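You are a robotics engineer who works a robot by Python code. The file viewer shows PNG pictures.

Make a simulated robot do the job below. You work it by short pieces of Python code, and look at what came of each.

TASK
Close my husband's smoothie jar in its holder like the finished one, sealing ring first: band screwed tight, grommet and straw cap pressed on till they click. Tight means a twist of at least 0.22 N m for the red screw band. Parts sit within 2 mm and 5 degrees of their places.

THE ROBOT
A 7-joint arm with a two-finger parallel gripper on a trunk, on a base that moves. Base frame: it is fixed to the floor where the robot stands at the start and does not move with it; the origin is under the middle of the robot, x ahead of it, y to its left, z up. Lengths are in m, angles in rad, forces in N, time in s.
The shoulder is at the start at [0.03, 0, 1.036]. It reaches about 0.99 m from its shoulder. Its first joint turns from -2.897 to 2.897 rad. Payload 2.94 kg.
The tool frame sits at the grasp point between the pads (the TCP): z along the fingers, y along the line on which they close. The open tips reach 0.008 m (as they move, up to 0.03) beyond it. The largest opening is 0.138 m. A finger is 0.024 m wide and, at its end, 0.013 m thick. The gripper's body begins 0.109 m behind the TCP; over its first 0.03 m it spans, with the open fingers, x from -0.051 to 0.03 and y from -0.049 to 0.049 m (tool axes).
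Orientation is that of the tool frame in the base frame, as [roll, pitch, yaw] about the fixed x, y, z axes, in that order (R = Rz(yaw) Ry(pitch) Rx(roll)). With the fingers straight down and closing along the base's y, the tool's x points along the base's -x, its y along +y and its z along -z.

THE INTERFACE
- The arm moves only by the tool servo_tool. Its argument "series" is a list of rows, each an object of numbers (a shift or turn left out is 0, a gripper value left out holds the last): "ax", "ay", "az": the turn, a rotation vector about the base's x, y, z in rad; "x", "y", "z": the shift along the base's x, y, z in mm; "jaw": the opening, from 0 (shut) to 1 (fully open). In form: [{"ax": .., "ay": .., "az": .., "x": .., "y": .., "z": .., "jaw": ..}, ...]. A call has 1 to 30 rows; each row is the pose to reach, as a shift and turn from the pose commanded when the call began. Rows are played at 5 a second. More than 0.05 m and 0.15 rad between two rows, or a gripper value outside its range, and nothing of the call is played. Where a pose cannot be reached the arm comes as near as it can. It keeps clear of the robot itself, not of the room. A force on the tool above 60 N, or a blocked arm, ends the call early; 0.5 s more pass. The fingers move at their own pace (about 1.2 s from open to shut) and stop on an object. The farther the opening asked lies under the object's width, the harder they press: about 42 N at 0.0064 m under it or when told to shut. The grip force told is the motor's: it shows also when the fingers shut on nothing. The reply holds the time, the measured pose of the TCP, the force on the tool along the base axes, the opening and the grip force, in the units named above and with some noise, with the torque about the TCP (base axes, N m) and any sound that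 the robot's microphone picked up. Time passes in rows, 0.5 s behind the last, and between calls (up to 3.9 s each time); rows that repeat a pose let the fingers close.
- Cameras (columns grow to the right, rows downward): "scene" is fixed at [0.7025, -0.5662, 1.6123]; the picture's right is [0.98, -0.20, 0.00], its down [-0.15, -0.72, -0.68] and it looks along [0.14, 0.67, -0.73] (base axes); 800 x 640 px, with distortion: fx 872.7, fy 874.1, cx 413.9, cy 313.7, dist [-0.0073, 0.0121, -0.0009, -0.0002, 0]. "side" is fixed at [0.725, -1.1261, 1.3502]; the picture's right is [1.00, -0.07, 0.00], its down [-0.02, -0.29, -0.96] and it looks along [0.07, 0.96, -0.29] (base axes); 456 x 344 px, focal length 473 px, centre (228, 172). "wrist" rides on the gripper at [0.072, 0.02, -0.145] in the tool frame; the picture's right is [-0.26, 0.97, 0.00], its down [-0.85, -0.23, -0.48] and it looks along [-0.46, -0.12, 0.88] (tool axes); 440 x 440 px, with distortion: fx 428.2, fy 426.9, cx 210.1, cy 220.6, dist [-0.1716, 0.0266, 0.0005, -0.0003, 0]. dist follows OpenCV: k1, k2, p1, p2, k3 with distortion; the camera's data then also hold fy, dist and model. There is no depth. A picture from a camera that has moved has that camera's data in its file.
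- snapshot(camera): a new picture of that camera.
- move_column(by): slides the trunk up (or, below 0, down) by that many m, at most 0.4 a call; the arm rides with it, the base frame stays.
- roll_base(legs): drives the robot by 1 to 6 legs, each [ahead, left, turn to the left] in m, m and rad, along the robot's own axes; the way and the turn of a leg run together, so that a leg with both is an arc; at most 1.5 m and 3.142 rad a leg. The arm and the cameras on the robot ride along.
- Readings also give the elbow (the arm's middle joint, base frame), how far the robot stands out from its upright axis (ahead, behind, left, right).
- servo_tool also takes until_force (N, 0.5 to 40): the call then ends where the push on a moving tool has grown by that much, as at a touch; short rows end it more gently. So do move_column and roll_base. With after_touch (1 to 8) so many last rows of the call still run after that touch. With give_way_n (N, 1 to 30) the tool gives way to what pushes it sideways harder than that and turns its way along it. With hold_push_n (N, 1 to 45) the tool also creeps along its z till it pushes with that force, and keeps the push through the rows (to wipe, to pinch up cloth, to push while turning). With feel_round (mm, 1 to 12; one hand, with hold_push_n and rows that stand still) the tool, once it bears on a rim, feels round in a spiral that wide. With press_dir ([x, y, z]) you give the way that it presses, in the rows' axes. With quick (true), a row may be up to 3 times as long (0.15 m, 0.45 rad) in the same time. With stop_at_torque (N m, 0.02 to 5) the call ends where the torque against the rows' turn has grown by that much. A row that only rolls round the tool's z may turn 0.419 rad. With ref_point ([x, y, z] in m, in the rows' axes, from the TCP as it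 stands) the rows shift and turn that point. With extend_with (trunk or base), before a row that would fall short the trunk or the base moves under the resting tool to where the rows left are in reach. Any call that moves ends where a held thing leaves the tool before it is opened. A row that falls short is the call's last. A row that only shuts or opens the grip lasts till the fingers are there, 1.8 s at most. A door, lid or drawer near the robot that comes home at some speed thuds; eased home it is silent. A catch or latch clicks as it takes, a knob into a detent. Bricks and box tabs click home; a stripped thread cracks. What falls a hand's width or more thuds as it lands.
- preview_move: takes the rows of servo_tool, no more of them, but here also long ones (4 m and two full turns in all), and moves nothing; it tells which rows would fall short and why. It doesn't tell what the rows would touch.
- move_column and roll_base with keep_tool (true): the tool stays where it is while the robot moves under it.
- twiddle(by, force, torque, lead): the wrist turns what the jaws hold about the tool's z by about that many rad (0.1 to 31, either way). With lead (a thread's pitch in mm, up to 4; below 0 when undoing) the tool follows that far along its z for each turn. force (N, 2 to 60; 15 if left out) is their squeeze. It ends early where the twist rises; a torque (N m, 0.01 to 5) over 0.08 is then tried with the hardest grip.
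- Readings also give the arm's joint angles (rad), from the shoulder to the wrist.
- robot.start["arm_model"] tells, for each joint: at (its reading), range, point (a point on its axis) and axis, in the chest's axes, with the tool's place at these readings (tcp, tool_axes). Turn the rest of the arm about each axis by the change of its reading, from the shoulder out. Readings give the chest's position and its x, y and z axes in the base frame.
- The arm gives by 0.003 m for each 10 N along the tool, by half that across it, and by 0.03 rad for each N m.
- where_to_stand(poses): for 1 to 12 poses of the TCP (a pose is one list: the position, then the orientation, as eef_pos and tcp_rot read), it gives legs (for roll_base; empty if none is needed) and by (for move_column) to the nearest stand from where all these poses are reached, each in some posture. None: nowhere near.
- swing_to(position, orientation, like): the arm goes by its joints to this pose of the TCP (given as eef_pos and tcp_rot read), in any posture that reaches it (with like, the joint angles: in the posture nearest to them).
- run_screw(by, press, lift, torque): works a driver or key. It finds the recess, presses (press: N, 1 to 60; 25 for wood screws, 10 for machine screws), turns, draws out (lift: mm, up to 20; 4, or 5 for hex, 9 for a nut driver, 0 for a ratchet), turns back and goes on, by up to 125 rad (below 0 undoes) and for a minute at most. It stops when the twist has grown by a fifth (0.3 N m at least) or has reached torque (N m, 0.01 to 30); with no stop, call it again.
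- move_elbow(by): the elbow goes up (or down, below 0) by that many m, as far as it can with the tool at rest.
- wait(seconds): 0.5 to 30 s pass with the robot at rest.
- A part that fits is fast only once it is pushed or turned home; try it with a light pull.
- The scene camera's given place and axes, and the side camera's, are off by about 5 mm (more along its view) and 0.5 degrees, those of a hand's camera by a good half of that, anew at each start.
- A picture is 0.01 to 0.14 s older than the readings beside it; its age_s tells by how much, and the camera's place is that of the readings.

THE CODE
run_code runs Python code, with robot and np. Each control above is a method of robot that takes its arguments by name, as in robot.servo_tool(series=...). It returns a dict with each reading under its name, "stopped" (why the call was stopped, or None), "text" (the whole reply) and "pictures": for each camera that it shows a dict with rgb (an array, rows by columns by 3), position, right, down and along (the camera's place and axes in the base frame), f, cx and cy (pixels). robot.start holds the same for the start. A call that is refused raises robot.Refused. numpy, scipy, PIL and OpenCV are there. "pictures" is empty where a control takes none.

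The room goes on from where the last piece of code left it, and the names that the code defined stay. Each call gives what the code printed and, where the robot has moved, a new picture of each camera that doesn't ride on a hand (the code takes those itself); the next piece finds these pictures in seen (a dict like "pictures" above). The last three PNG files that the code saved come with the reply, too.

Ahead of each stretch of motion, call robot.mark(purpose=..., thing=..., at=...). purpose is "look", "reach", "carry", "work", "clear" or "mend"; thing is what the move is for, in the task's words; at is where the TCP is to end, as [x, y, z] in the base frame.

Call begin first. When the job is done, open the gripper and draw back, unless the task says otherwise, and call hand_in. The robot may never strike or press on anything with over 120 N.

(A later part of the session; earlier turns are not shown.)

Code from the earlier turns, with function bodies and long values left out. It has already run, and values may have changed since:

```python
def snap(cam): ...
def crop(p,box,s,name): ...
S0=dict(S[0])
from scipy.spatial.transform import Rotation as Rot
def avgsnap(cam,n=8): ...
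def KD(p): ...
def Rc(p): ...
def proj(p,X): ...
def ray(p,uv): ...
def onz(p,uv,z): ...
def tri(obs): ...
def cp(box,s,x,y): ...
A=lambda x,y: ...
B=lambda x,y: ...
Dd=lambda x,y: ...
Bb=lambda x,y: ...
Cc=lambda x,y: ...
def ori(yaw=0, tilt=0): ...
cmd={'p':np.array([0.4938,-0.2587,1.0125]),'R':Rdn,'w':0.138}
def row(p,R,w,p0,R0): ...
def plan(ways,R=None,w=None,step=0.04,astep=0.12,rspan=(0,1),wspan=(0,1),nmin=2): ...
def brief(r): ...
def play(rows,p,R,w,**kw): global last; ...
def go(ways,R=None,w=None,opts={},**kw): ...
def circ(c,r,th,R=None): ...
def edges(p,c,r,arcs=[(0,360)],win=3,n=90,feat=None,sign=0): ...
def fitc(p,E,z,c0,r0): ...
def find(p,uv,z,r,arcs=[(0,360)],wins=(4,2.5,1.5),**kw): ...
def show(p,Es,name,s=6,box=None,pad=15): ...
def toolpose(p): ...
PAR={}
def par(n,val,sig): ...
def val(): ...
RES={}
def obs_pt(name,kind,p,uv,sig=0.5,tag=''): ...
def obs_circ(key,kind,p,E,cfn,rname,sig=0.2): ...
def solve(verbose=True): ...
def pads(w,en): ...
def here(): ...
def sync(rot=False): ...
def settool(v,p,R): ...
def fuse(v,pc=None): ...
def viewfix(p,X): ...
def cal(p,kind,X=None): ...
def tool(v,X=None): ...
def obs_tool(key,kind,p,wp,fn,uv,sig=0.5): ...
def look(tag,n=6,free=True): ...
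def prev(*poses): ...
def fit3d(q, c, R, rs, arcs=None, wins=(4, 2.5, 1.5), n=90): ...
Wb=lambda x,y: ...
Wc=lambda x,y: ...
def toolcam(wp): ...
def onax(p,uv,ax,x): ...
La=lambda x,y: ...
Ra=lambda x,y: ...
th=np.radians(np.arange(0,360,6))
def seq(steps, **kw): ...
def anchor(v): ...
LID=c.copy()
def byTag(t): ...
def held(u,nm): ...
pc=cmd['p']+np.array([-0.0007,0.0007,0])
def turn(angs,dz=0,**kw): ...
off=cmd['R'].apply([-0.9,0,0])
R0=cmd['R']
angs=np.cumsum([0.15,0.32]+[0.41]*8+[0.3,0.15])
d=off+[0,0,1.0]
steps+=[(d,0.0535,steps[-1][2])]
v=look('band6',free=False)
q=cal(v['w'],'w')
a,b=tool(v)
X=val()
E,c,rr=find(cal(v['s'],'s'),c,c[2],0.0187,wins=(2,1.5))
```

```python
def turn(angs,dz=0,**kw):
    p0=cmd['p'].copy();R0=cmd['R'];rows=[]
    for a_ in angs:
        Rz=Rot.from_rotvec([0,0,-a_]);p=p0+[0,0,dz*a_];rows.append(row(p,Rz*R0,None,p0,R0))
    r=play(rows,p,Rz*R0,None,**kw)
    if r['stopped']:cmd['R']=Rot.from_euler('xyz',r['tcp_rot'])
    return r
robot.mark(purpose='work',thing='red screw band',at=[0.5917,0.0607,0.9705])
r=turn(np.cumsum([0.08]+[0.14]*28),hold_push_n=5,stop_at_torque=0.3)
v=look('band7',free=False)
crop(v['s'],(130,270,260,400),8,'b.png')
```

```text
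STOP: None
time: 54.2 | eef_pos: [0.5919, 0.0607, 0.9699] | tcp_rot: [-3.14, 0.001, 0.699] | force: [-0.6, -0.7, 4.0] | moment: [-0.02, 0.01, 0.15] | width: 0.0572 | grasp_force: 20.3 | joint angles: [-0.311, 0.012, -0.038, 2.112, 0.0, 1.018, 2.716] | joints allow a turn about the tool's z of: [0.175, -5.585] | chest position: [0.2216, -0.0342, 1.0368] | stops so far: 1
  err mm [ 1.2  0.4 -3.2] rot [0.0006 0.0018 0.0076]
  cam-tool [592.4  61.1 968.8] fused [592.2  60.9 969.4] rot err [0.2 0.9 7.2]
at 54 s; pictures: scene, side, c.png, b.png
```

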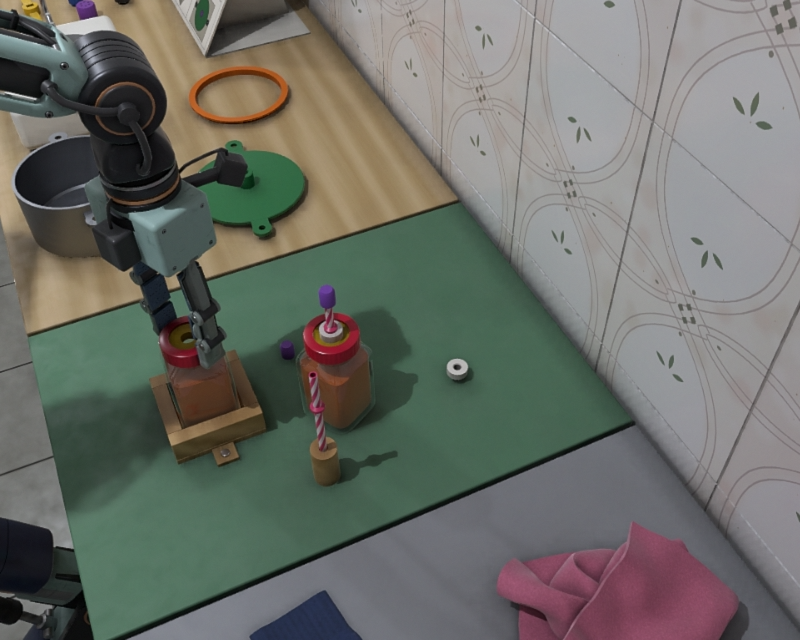

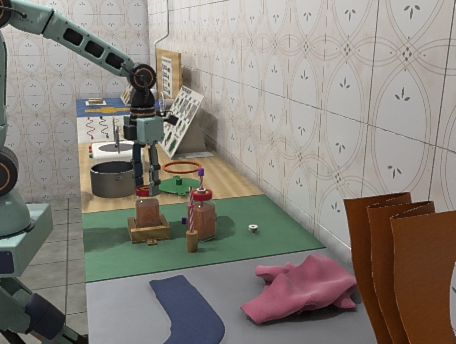

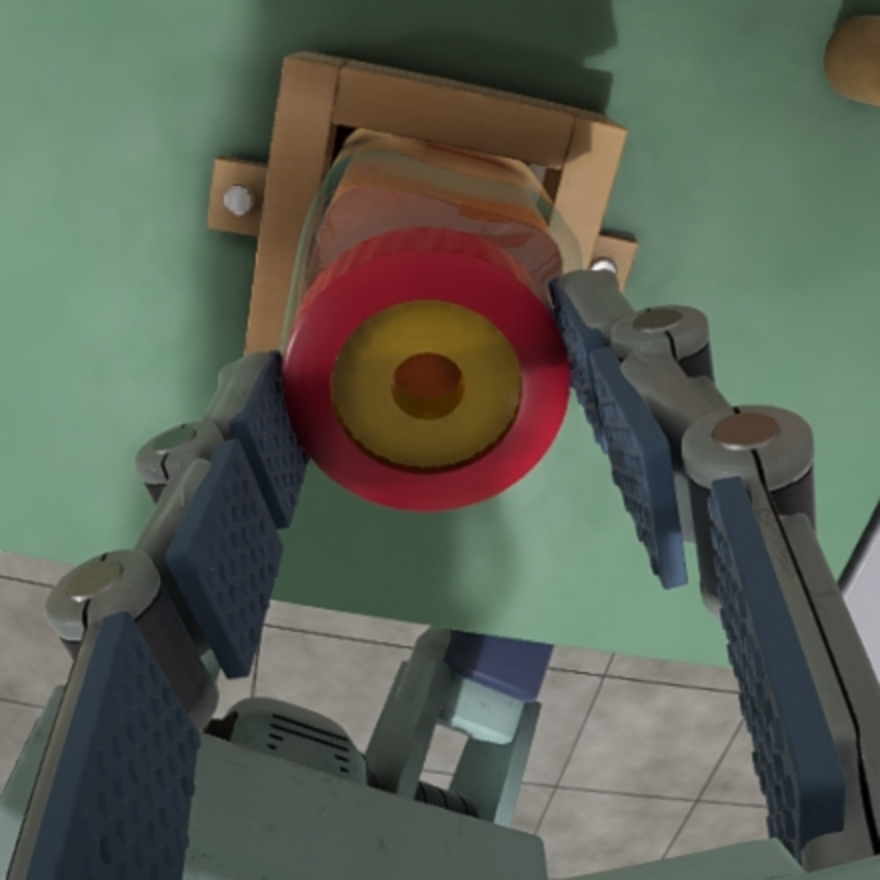

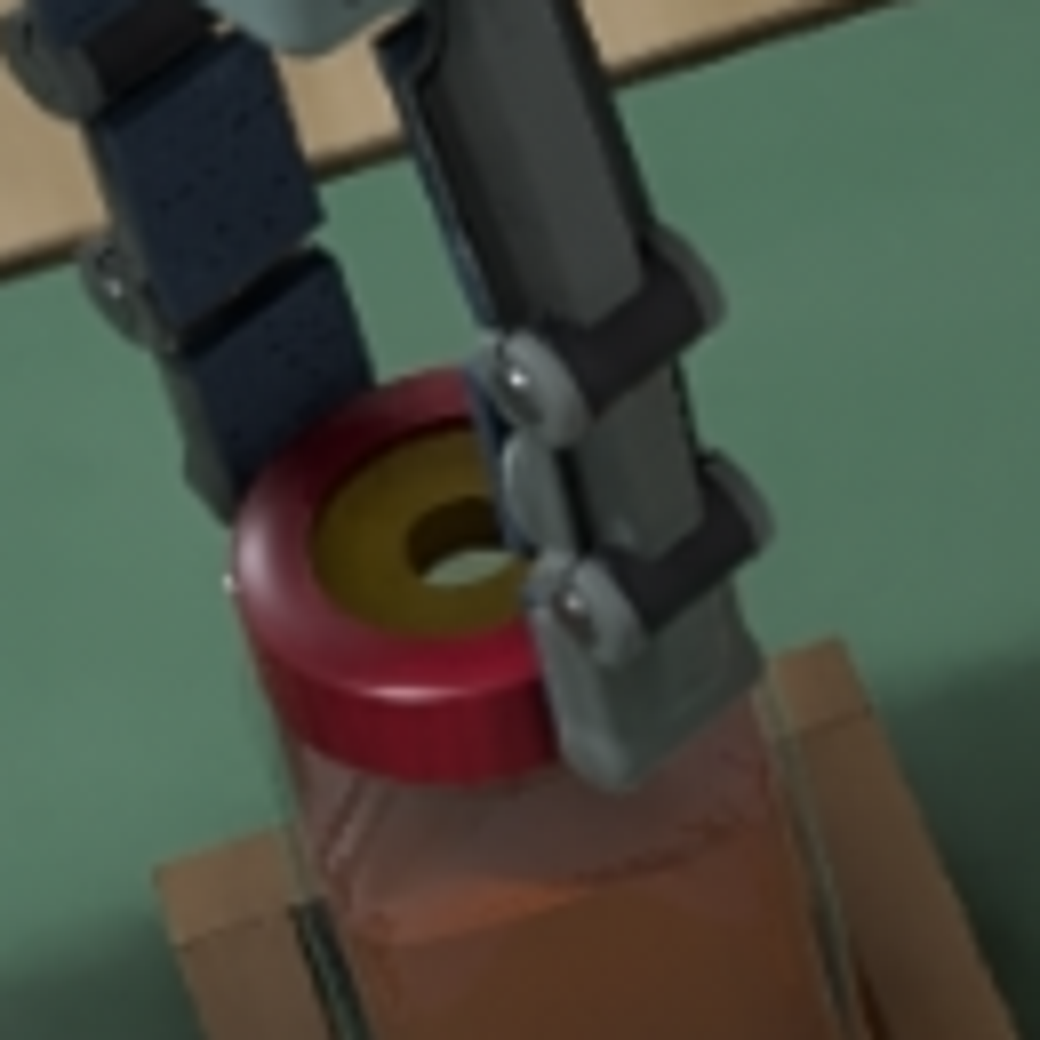

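```python
robot.mark(purpose='work',thing='red screw band',at=[0.5917,0.0607,0.9695])
r=turn(np.cumsum([0.04]*6),hold_push_n=5,stop_at_torque=0.2)
v=look('band8',free=False)
crop(v['s'],(130,270,290,480),5,'b.png')
```

```text
STOP: stopped in row 6: the torque grew by the amount asked; the commanded pose is now the measured one
time: 55.8 | eef_pos: [0.5921, 0.061, 0.9695] | tcp_rot: [3.139, -0.003, 0.541] | force: [-0.1, 1.5, -0.2] | moment: [0.02, -0.02, -0.01] | width: 0.0567 | grasp_force: 18.3 | joint angles: [-0.312, 0.009, -0.037, 2.117, -0.002, 1.012, 2.876] | joints allow a turn about the tool's z of: [0.0, -5.76] | chest position: [0.2219, -0.0342, 1.0367] | stops so far: 1 | stopped in row 6: the torque grew by the amount asked; the commanded pose is now the measured one
  err mm [ 0.2  0.3 -0.4] rot [-0.0009 -0.0039  0.0896]
  cam-tool [593.   61.  969.1] fused [592.5  61.  969.3] rot err [ 0.  -0.3  0.1]
at 56 s; pictures: scene, side, c.png, b.png
```

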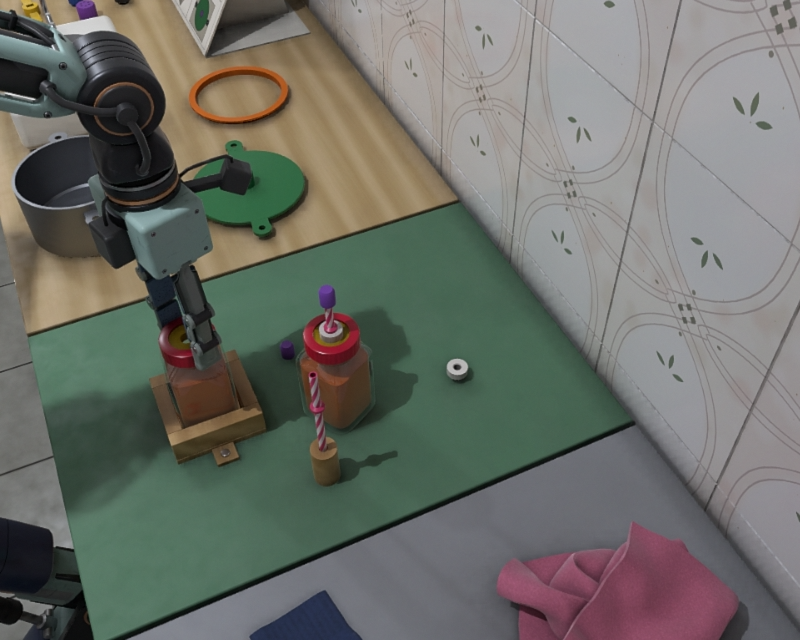

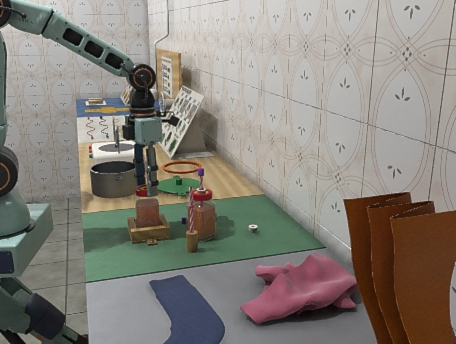

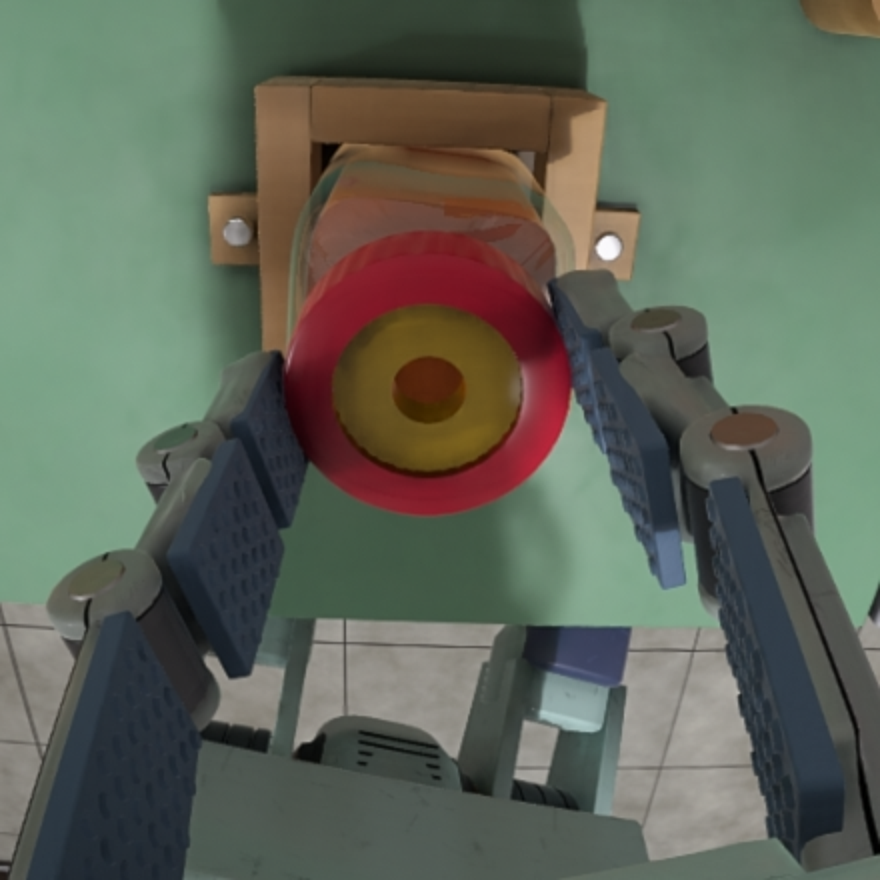

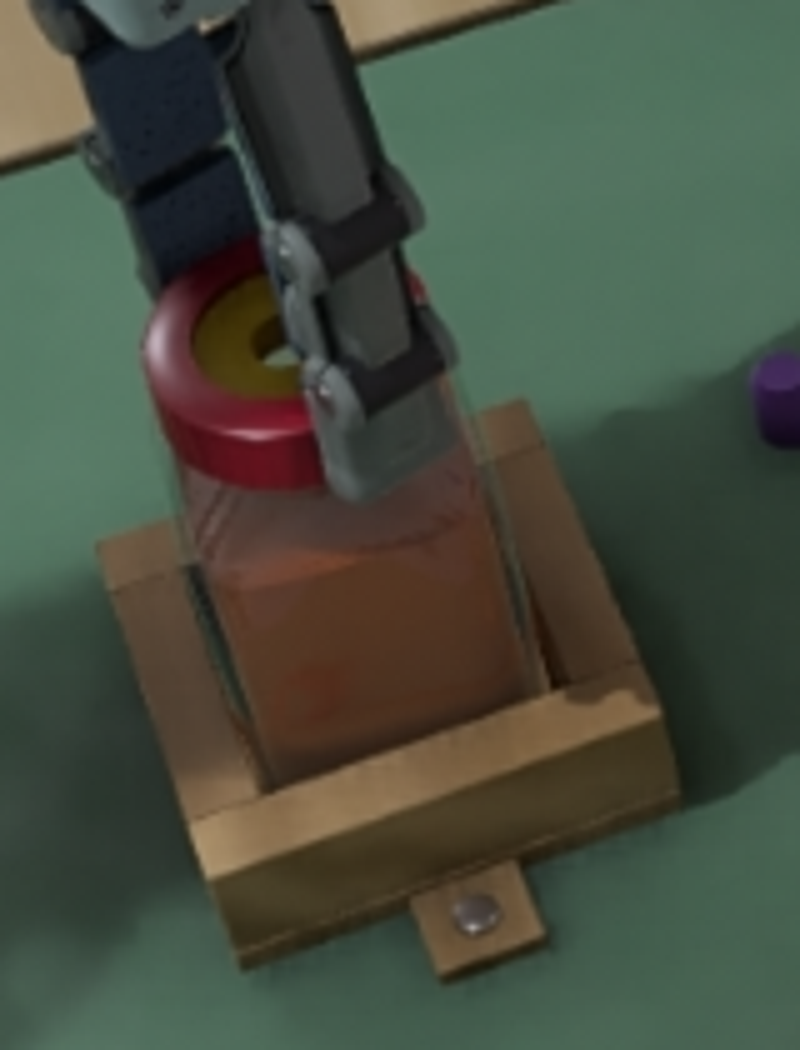

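```python
robot.mark(purpose='work',thing='red screw band',at=[0.5917,0.0607,0.9695])
r=turn([0.025,0.05,0.07,0.09,0.105],hold_push_n=5,stop_at_torque=0.34)
v=look('band9',free=False)
```

```text
STOP: stopped in row 3: the torque grew by the amount asked; the commanded pose is now the measured one
time: 56.9 | eef_pos: [0.5923, 0.0611, 0.9694] | tcp_rot: [3.135, -0.006, 0.513] | force: [0.3, 0.5, -0.5] | moment: [-0.03, -0.08, -0.02] | width: 0.0567 | grasp_force: 19.1 | joint angles: [-0.312, 0.009, -0.035, 2.117, -0.003, 1.011, 2.906] | joints allow a turn about the tool's z of: [0.0, -5.76] | chest position: [0.2219, -0.0342, 1.0367] | stops so far: 1 | stopped in row 3: the torque grew by the amount asked; the commanded pose is now the measured one
  err mm [ 0.2  0.1 -0.1] rot [-0.0022 -0.0045  0.077 ]
  cam-tool [593.3  61.2 968.4] fused [592.8  61.1 968.9] rot err [0.7 0.2 0.1]
at 57 s; pictures: scene, side, c.png
```

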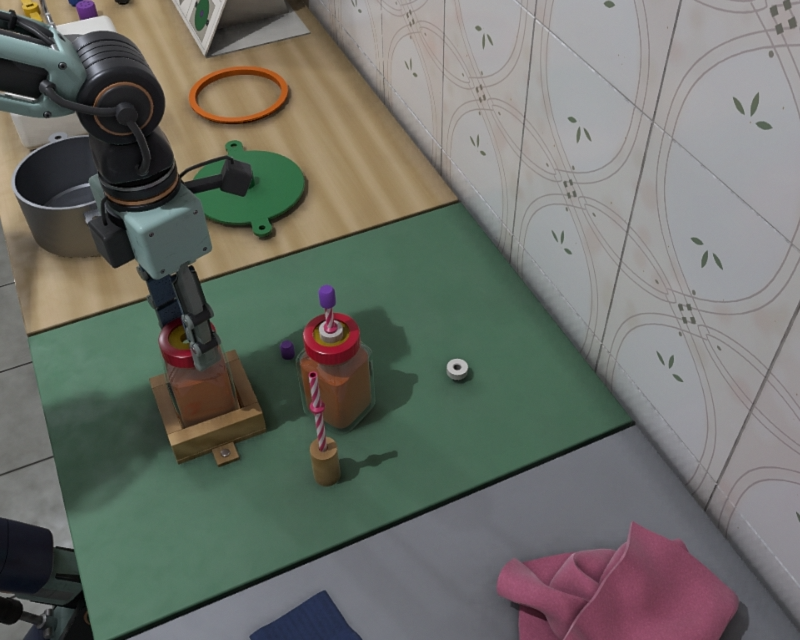

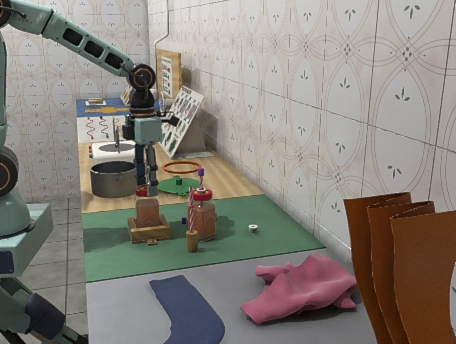

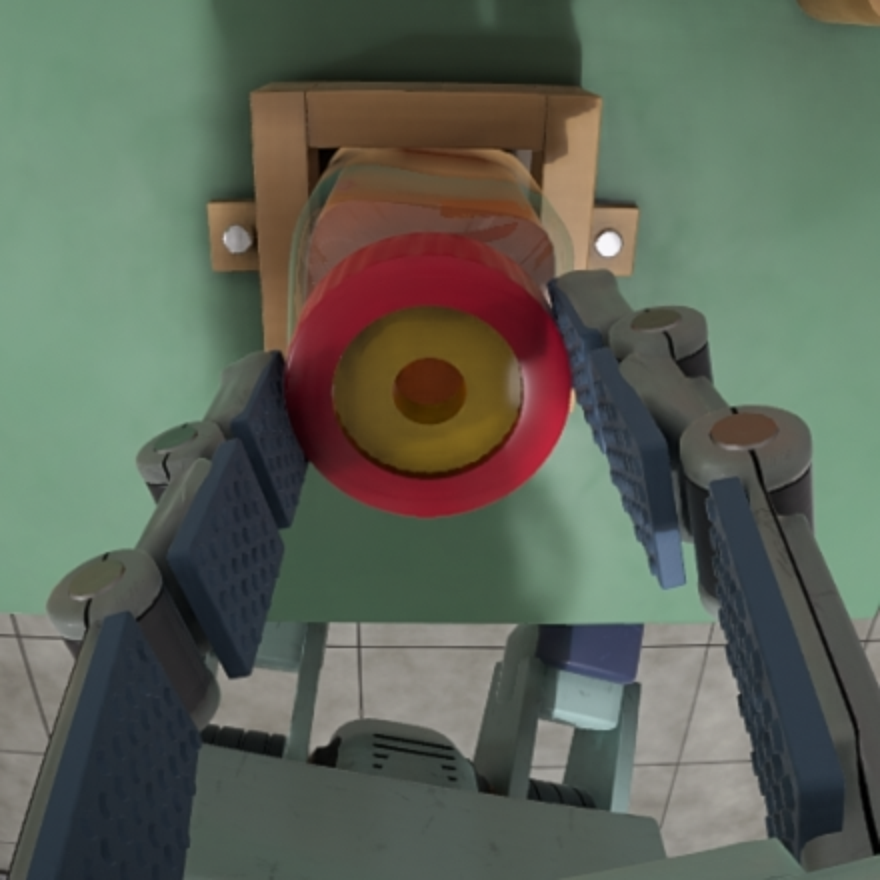

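```python
cmd['p']=np.array([0.5925,0.0611,0.9692])
robot.mark(purpose='clear',thing='red screw band',at=[0.593,0.061,0.995])
r=seq([([0,0,0],0.064),([0,0,3],0.070),([0,0,12],0.072),([1,0,26],0.072)])
Rg=ori(np.radians(-75))
rows=plan([[0.612,0.063,1.025],[0.67,0.07,1.063],[0.76,0.075,1.07],[0.85,0.062,1.02],[0.8755,0.058,0.876]],Rg,0.038,step=0.042,rspan=(0,0.85),wspan=(0.05,0.7))
print(len(rows[0]),robot.preview_move(series=rows[0])['text'])
robot.mark(purpose='reach',thing='grommet',at=[0.8755,0.058,0.876])
r=play(*rows)
v=look('grom0')
q=cal(v['w'],'w');X=val()
E,c,rr=find(q,X['grom'],X['grom'][2],0.0123,wins=(4,2,1.5));E2,c2,r2=find(q,c,c[2],0.0046,wins=(3,2,1.5))
show(q,[E,E2],'a.png',10);crop(v['s'],(130,270,390,440),5,'b.png')
```

```text
time: 58.3 | eef_pos: [0.5926, 0.0612, 0.9939] | tcp_rot: [3.137, -0.006, 0.522] | force: [-0.3, -0.1, 0.3] | moment: [-0.01, 0.01, 0.0] | width: 0.0723 | grasp_force: 0.0 | joint angles: [-0.312, -0.019, -0.033, 2.07, -0.003, 1.084, 2.899] | joints allow a turn about the tool's z of: [0.0, -5.76] | chest position: [0.2218, -0.0343, 1.0368] | stops so far: 1
  err mm [-0.9  0.1 -1.3] rot [0.0017 0.001  0.009 ]
16 every row is in reach
time: 61.9 | eef_pos: [0.8734, 0.059, 0.8734] | tcp_rot: [-3.137, 0.003, 1.837] | force: [-0.8, -0.9, -0.6] | moment: [0.02, -0.03, 0.03] | width: 0.0369 | grasp_force: 0.1 | joint angles: [-0.12, 0.855, 0.058, 1.107, -0.051, 1.185, 1.48] | joints allow a turn about the tool's z of: [1.745, -4.887] | chest position: [0.2218, -0.0342, 1.0368] | stops so far: 1
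  err mm [-2.1  1.  -2.6] rot [-0.0041  0.0037  0.0044]
  cam-tool [875.6  58.5 873. ] fused [874.8  58.5 874.1] rot err [-3.2  2.7  4.2]
  c [876.25  57.29 835.21] r 12.11 n 76 sd 0.08
  c [876.16  57.75 835.21] r 4.39 n 90 sd 0.06
a.png (173, 136, 258, 216) 10
at 62 s; pictures: scene, side, c.png, a.png, b.png
```

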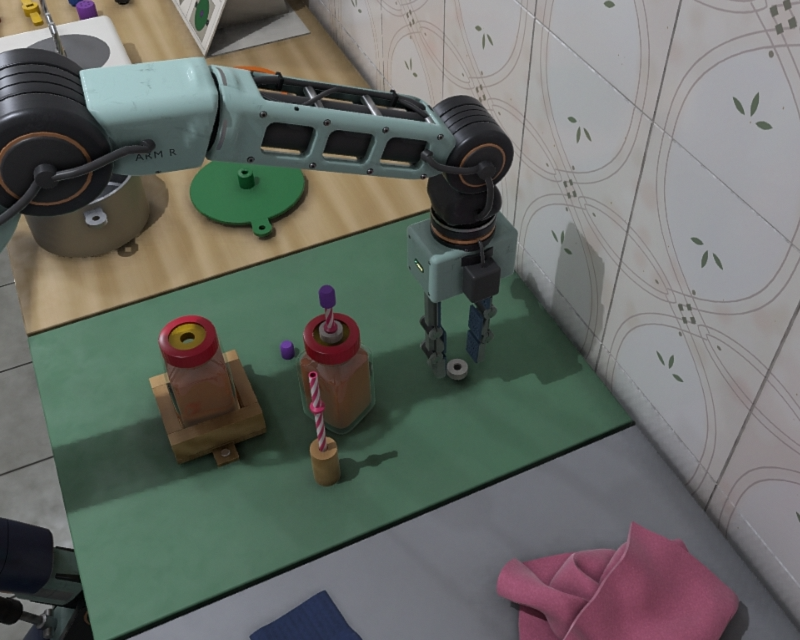

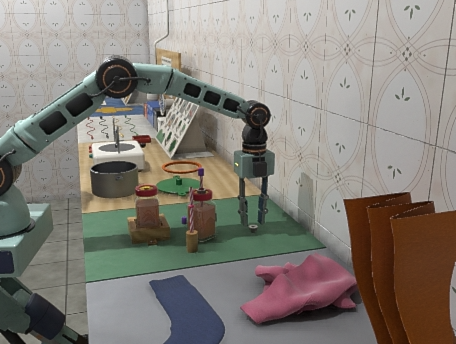

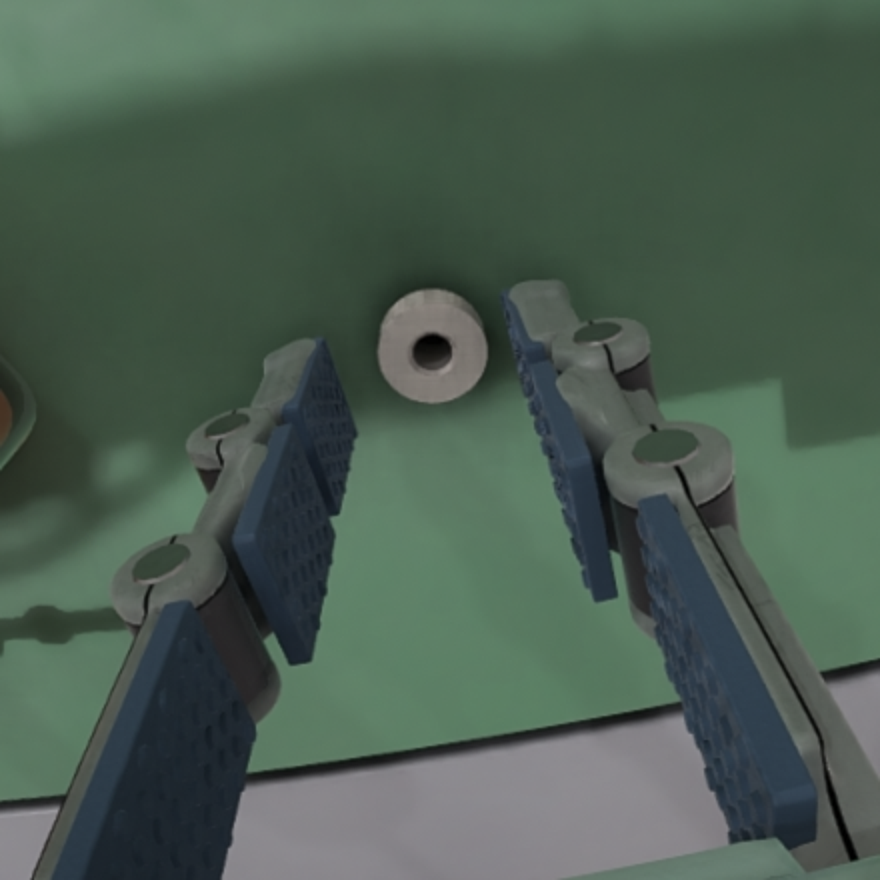

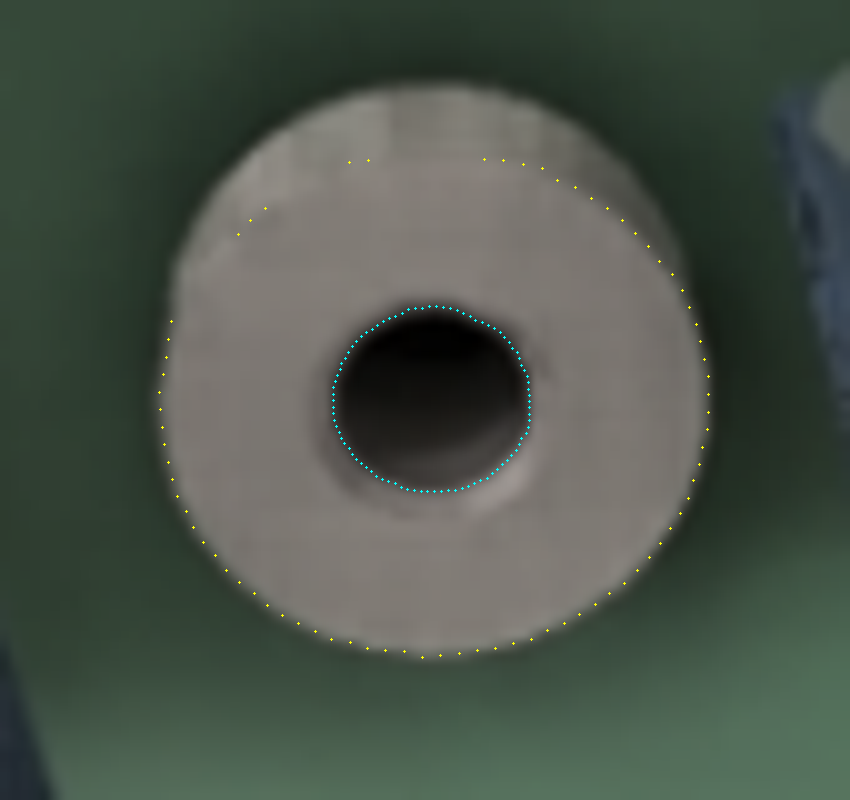

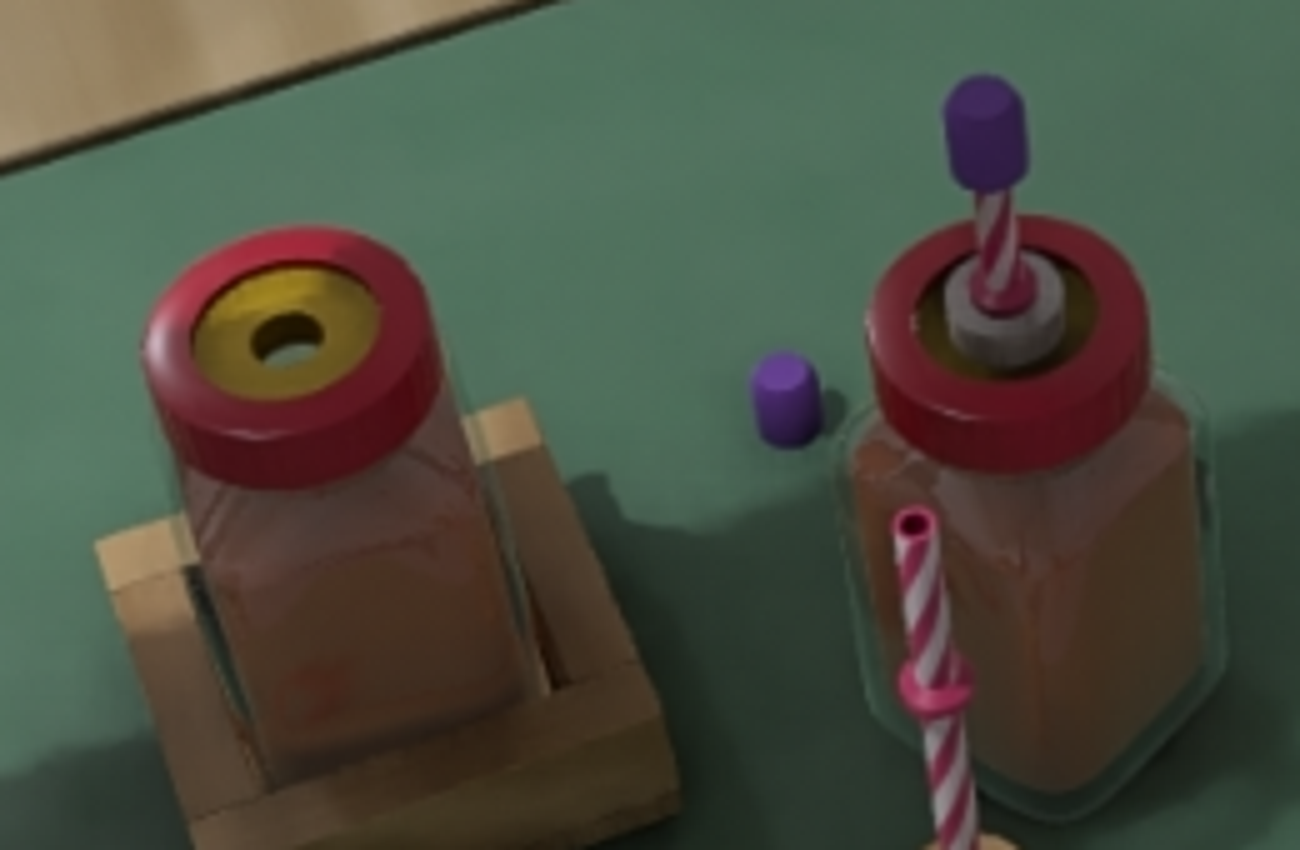

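```python
par('r_grom',0.0121,0.001);PAR['vtgrom0'][1][2]=-0.0007
obs_circ('gromW0','w',v['w'],E,'grom','r_grom')
Es_,_,_=find(cal(S0,'s'),X['grom'],X['grom'][2],0.0121,wins=(2,1.5));RES.pop('groms');obs_circ('gromS','s',S0,Es_,'grom','r_grom',0.25)
solve(['grom','r_grom','vtgrom0','tw','rw'])
X=val();a,b=tool(v);d=(X['grom']+[0,0,0.030-0.0055]-a)*1000;print(d)
_,HOLE,_=find(cal(v['s'],'s'),LID,0.9495,0.00745,wins=(2,1.5))
robot.mark(purpose='reach',thing='grommet',at=list(a+d/1000))
r=seq([(d*[0.7,0.7,0.4],0.036),(d*[1,1,0.82],0.033),(d,0.030),(d,0.027),(d,0.0195)])
v=look('grom1',free=False)
q=cal(v['w'],'w');a,b=tool(v)
E,c,rr=find(q,X['grom'],X['grom'][2],0.0121,wins=(4,2,1.5));gromT=b.inv().apply(c-a);print(gromT*1000)
crop(v['s'],(420,320,500,400),10,'b.png');crop(v['d'],(233,208,273,244),20,'a.png')
```

```text
c [875.73  58.22 835.21] r 12.16 n 90 sd 0.17
tw [-1.4  0.7  8.1] +- [0.3 0.4 0.9]
rw [-9.4 -1.4  0.2] +- [1.5 1.3 1. ]
grom [875.8  57.9 835.4] +- [0.3 0.4 0.9]
vtgrom0 [-0.4  0.2 -0.7] +- [0.3 0.5 0.6]
r_grom [12.1] +- [0.1]
{'ringW0': 2.0, 'jarW': 1.9, 'jarS': 1.7, 'jaroW3': 2.1, 'lidW0': 1.8, 'bandWb0': 1.6, 'holeWb2': 1.8, 'holeS': 2.1, 'bandTW': 1.8, 'gromW0': 1.9}
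[  1.36182623  -0.79685377 -13.55459901]
  c [591.49  60.2  949.5 ] r 7.25 n 77 sd 0.15
time: 63.6 | eef_pos: [0.877, 0.0569, 0.8615] | tcp_rot: [-3.137, 0.003, 1.837] | force: [0.3, -0.4, 0.8] | mean force: [-0.24, -0.07, 0.24] | moment: [-0.02, -0.03, 0.02] | width: 0.024 | grasp_force: 20.7 | joint angles: [-0.119, 0.874, 0.056, 1.105, -0.051, 1.164, 1.477] | joints allow a turn about the tool's z of: [1.745, -4.887] | chest position: [0.2218, -0.0342, 1.0368] | stops so far: 1
  err mm [ 0.1 -0.3 -0.9] rot [-0.0041  0.0037  0.0044]
  cam-tool [876.5  57.3 862.6] fused [876.7  57.1 862.1] rot err [-3.   2.6  3.7]
  c [876.34  57.5  835.37] r 12.13 n 70 sd 0.08
[ 0.54703226 -0.18616006 26.70875377]
at 64 s; pictures: scene, side, c.png, b.png, a.png
```

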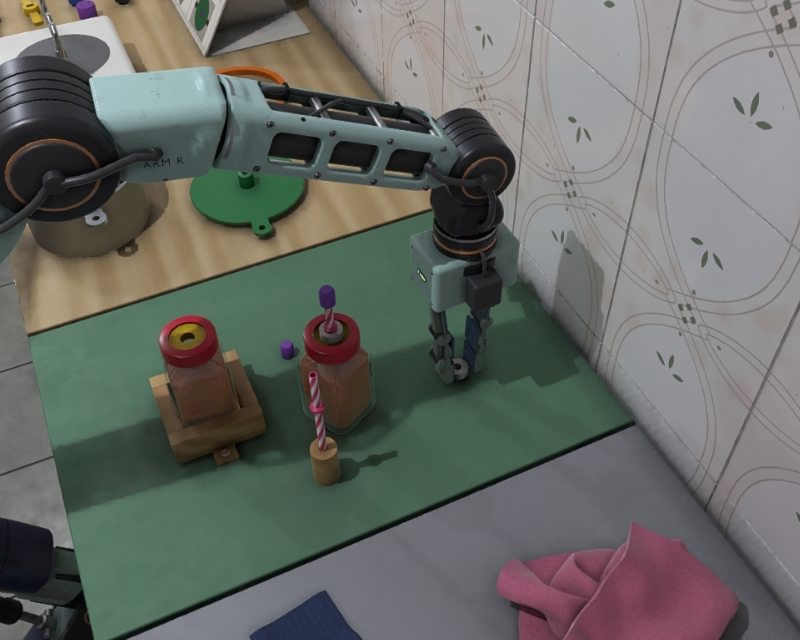

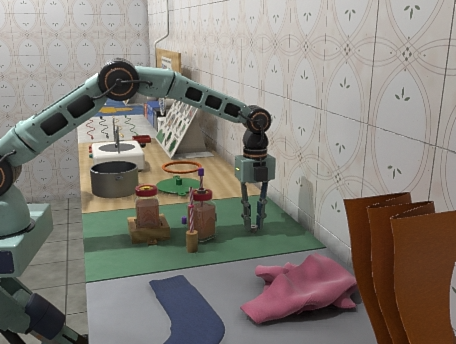

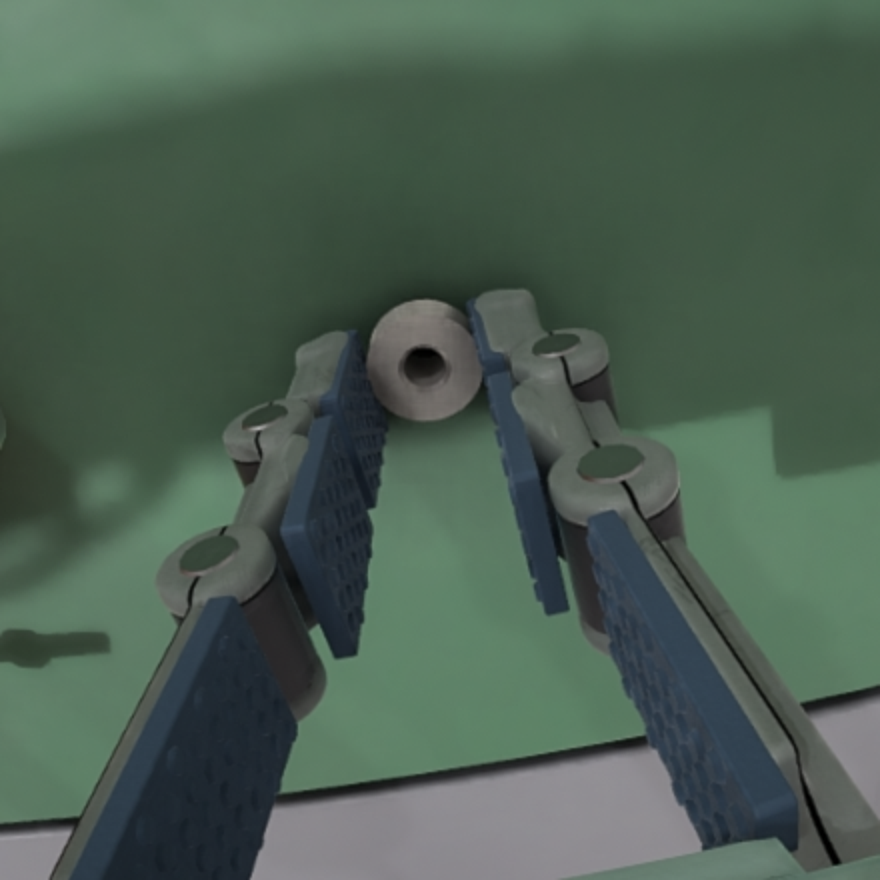

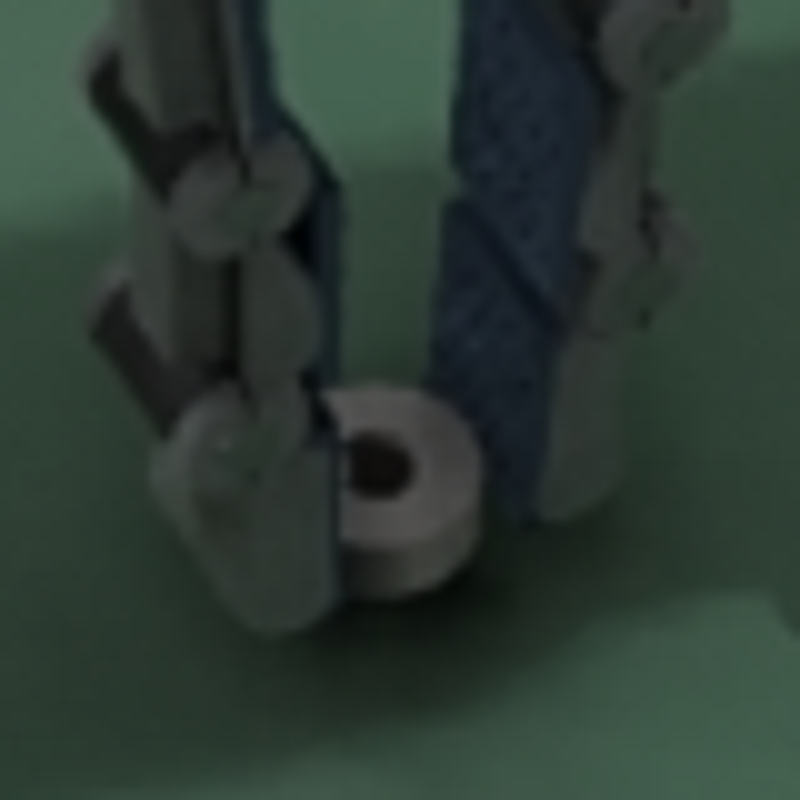

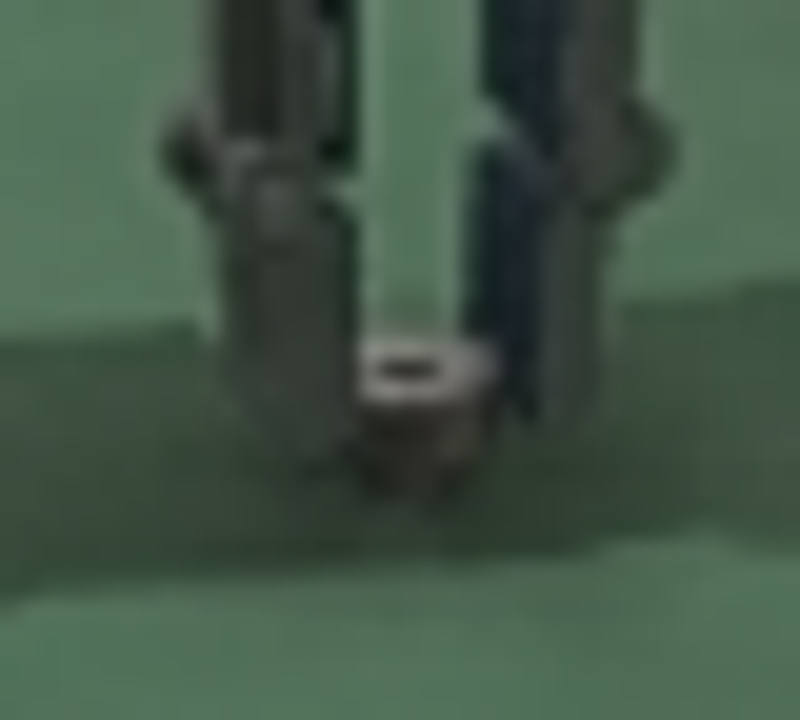

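```python
tgt=np.array([0.5916,0.0603,1.005])-Rg.apply([0.0005,-0.0001,0])
robot.mark(purpose='carry',thing='grommet',at=list(tgt))
r=go([[0.874,0.06,0.91],[0.855,0.078,0.98],[0.76,0.102,1.032],[0.66,0.09,1.032],[0.61,0.068,1.02],tgt],step=0.036)
v=look('grom2',free=False)
q=cal(v['w'],'w');qs=cal(v['s'],'s');a,b=tool(v)
c=a+b.apply(gromT);E,c,rr=find(q,c,c[2],0.0121,arcs=[(170,370)],wins=(3,2,1.5));print(b.inv().apply(c-a)*1000)
Es_,cs,_=find(qs,c,c[2],0.0121,wins=(2,1.5))
show(q,[E,proj(q,circ(HOLE,0.00745,th)),proj(q,circ(HOLE+[0,0,0.003],0.0189,th))],'a.png',8);show(qs,[Es_,proj(qs,circ(HOLE,0.00745,th))],'b.png',12,pad=25)
```

```text
time: 67.2 | eef_pos: [0.5922, 0.0595, 1.0014] | tcp_rot: [-3.137, 0.003, 1.837] | force: [0.5, 0.3, 0.1] | moment: [0.01, 0.01, -0.02] | width: 0.024 | grasp_force: 19.5 | joint angles: [-0.323, -0.026, -0.049, 2.049, -0.005, 1.121, 1.58] | joints allow a turn about the tool's z of: [1.396, -4.538] | chest position: [0.2219, -0.0342, 1.0363] | stops so far: 1
  err mm [ 0.4 -0.3 -3.6] rot [-0.0041  0.0037  0.0044]
  cam-tool [ 593.9   58.8 1001.7] fused [ 593.    59.1 1001.6] rot err [-2.8  2.6  5. ]
  c [592.68  59.41 974.85] r 12.08 n 45 sd 0.07
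[ 0.41754953 -0.19586861 26.70904732]
  c [591.54  62.5  974.85] r 11.93 n 78 sd 0.25
a.png (153, 109, 265, 225) 8
b.png (144, 284, 219, 367) 12
at 67 s; pictures: scene, side, c.png, a.png, b.png
```

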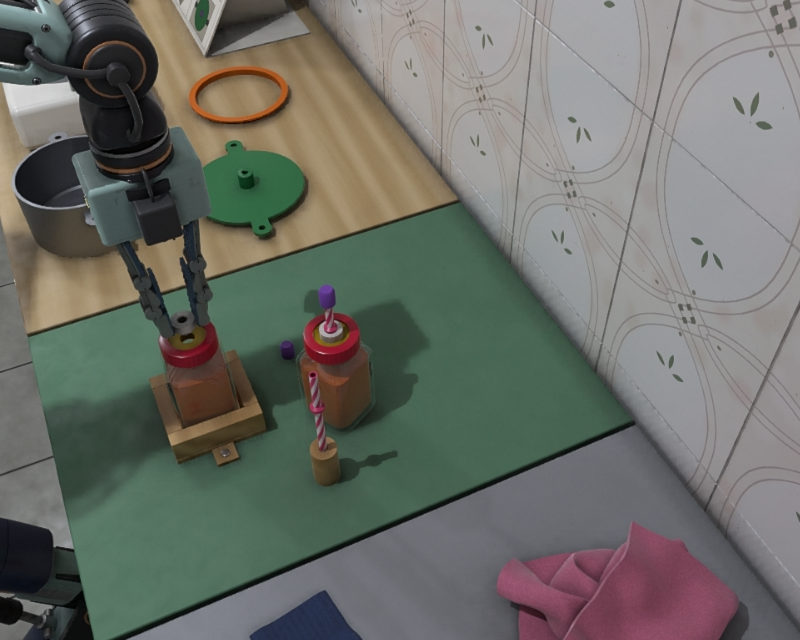

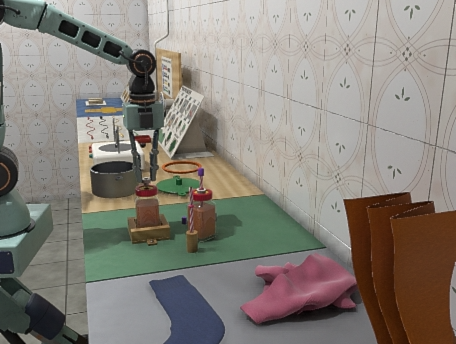

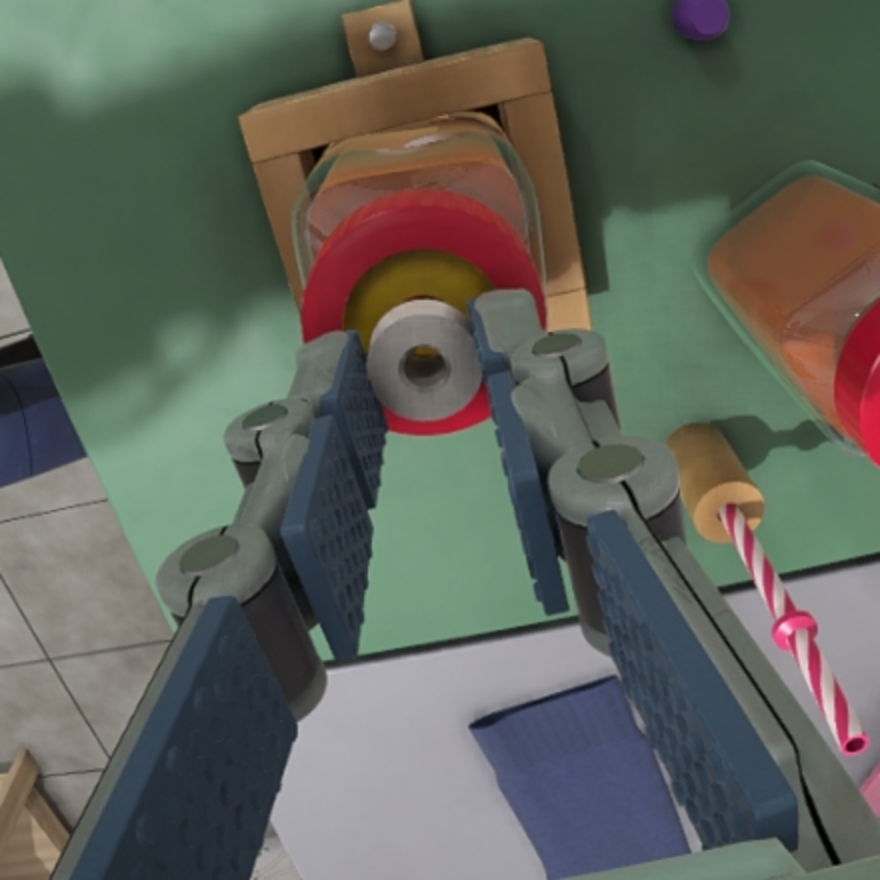

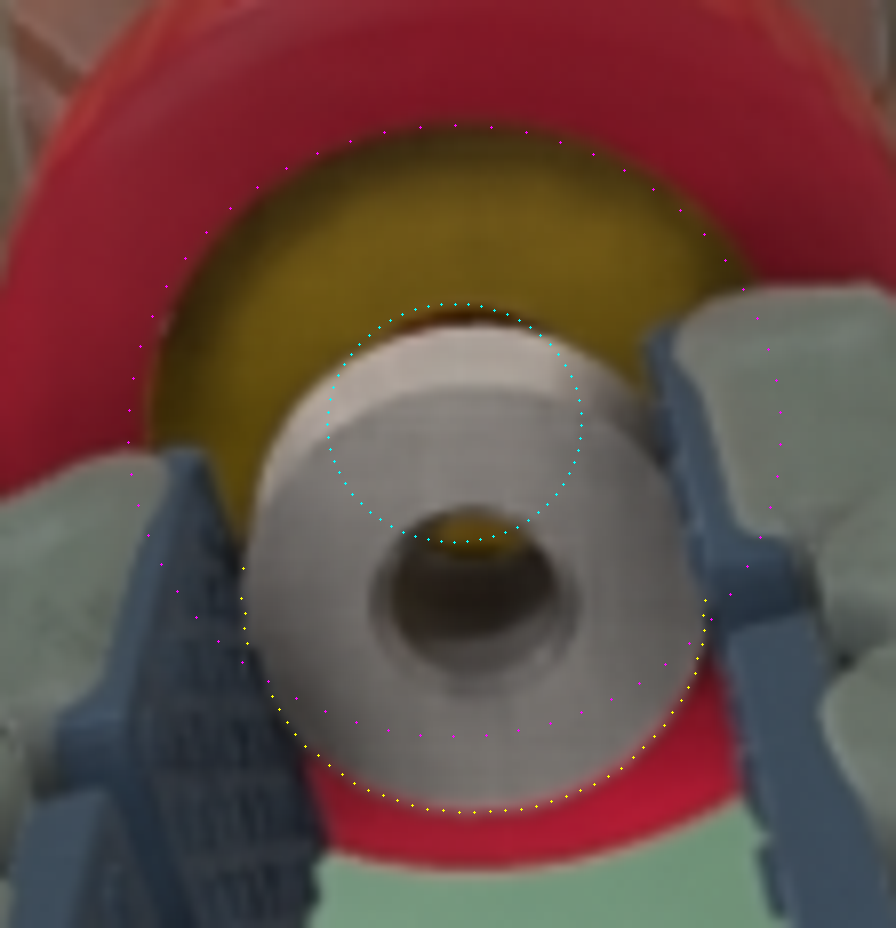

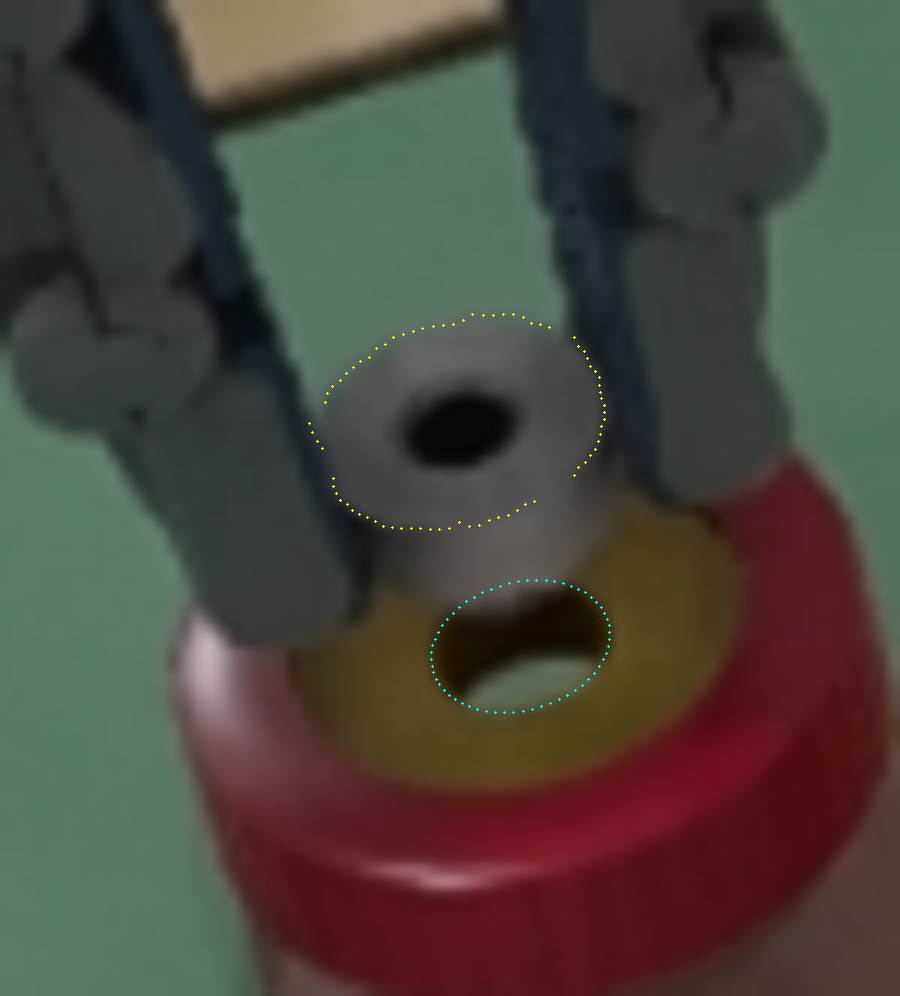

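```python
u=byTag('grom0')
Ebs,cb,rb=find(cal(u['s'],'s'),HOLE,0.9525,0.0187,wins=(2,1.5))
Ebw,cbw,rb=find(q,HOLE+[0.001,0,0],0.9525,0.0189,arcs=[(35,185)],wins=(3,1.5))
par('bandJ',cb,0.01);obs_circ('bandJS','s',u['s'],Ebs,'bandJ','r_bandi',0.3);obs_circ('bandJW','w',v['w'],Ebw,'bandJ','r_bandi2')
E,c,rr=find(q,c,c[2],0.0121,arcs=[(170,370),(70,140)],wins=(2,1.5))
par('grom2',c,0.01);obs_circ('grom2W','w',v['w'],E,'grom2','r_grom');obs_circ('grom2S','s',v['s'],Es_,'grom2','r_grom',0.3)
for k,uv in dict(straw=(855,745),collar=(794,629),cap=(711,19),h1=(238,117),h4=(543,41)).items():
    uv=np.array(uv)/2-0.5;print(k,(proj(q,val()[k])[0]-uv).round(1));obs_pt(k,'w',v['w'],uv,0.7,'g2')
solve(['grom2','bandJ','vtgrom2','straw','collar','cap','stand','lidJ'])
X=val();_,HOLE,_=find(cal(u['s'],'s'),LID,X['lidJ'][2],0.00745,wins=(2,1.5))
u=byTag('band9');qu=cal(u['w'],'w');_,c1,_=find(qu,HOLE,0.9495,0.00745);_,c2,_=find(qu,HOLE,0.9525,0.0189,wins=(3,1.5));print('hole-band',(c1-c2)*1000)
print((X['grom2']-HOLE)*1000,(X['grom2']-X['bandJ'])*1000)
crop(v['w'],(325,205,440,390),6,'a.png')
```

```text
c [591.66  60.48 952.5 ] r 19.14 n 82 sd 0.16
  c [592.52  60.6  952.5 ] r 18.7 n 38 sd 0.06
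  c [592.68  59.49 974.85] r 12.14 n 62 sd 0.06
straw [-1.4 -4. ]
collar [-1.5  2.4]
cap [-2.4 -3.1]
h1 [-1.9 -0.3]
h4 [-2.3 -0.1]
cap [686.9 130.6 837.7] +- [0.4 0.5 1.2]
straw [710.  -44.6 986.4] +- [0.4 0.6 0.9]
collar [709.8 -44.6 937.1] +- [0.4 0.5 0.9]
stand [710.2 -44.7 868.2] +- [0.5 1.6 2.2]
lidJ [591.7  60.3 949.4] +- [0.2 0.2 0.8]
vtgrom2 [-0.8  0.3  0.1] +- [0.3 0.4 0.5]
bandJ [591.8  60.6 952.2] +- [0.3 0.3 0.8]
grom2 [591.9  60.5 976.7] +- [0.3 0.3 0.8]
{'ringW0': 2.0, 'jarW': 1.9, 'jarS': 1.7, 'jaroW3': 2.1, 'lidW0': 1.9, 'capwb2': 1.7, 'holeWb2': 1.8, 'holeS': 2.1, 'bandTW': 1.8, 'gromW0': 1.9, 'bandJS': 2.8, 'bandJW': 1.7, 'grom2S': 1.9}
  c [591.59  60.15 949.42] r 7.23 n 78 sd 0.16
  c [591.71  60.18 949.5 ] r 7.41 n 87 sd 0.06
  c [591.89  60.53 952.5 ] r 19.04 n 84 sd 0.06
hole-band [-0.18623934 -0.34915464 -3.        ]
[ 0.28178751  0.39034026 27.23595998] [ 0.11574332 -0.04093888 24.42730363]
at 67 s; pictures: a.png
```

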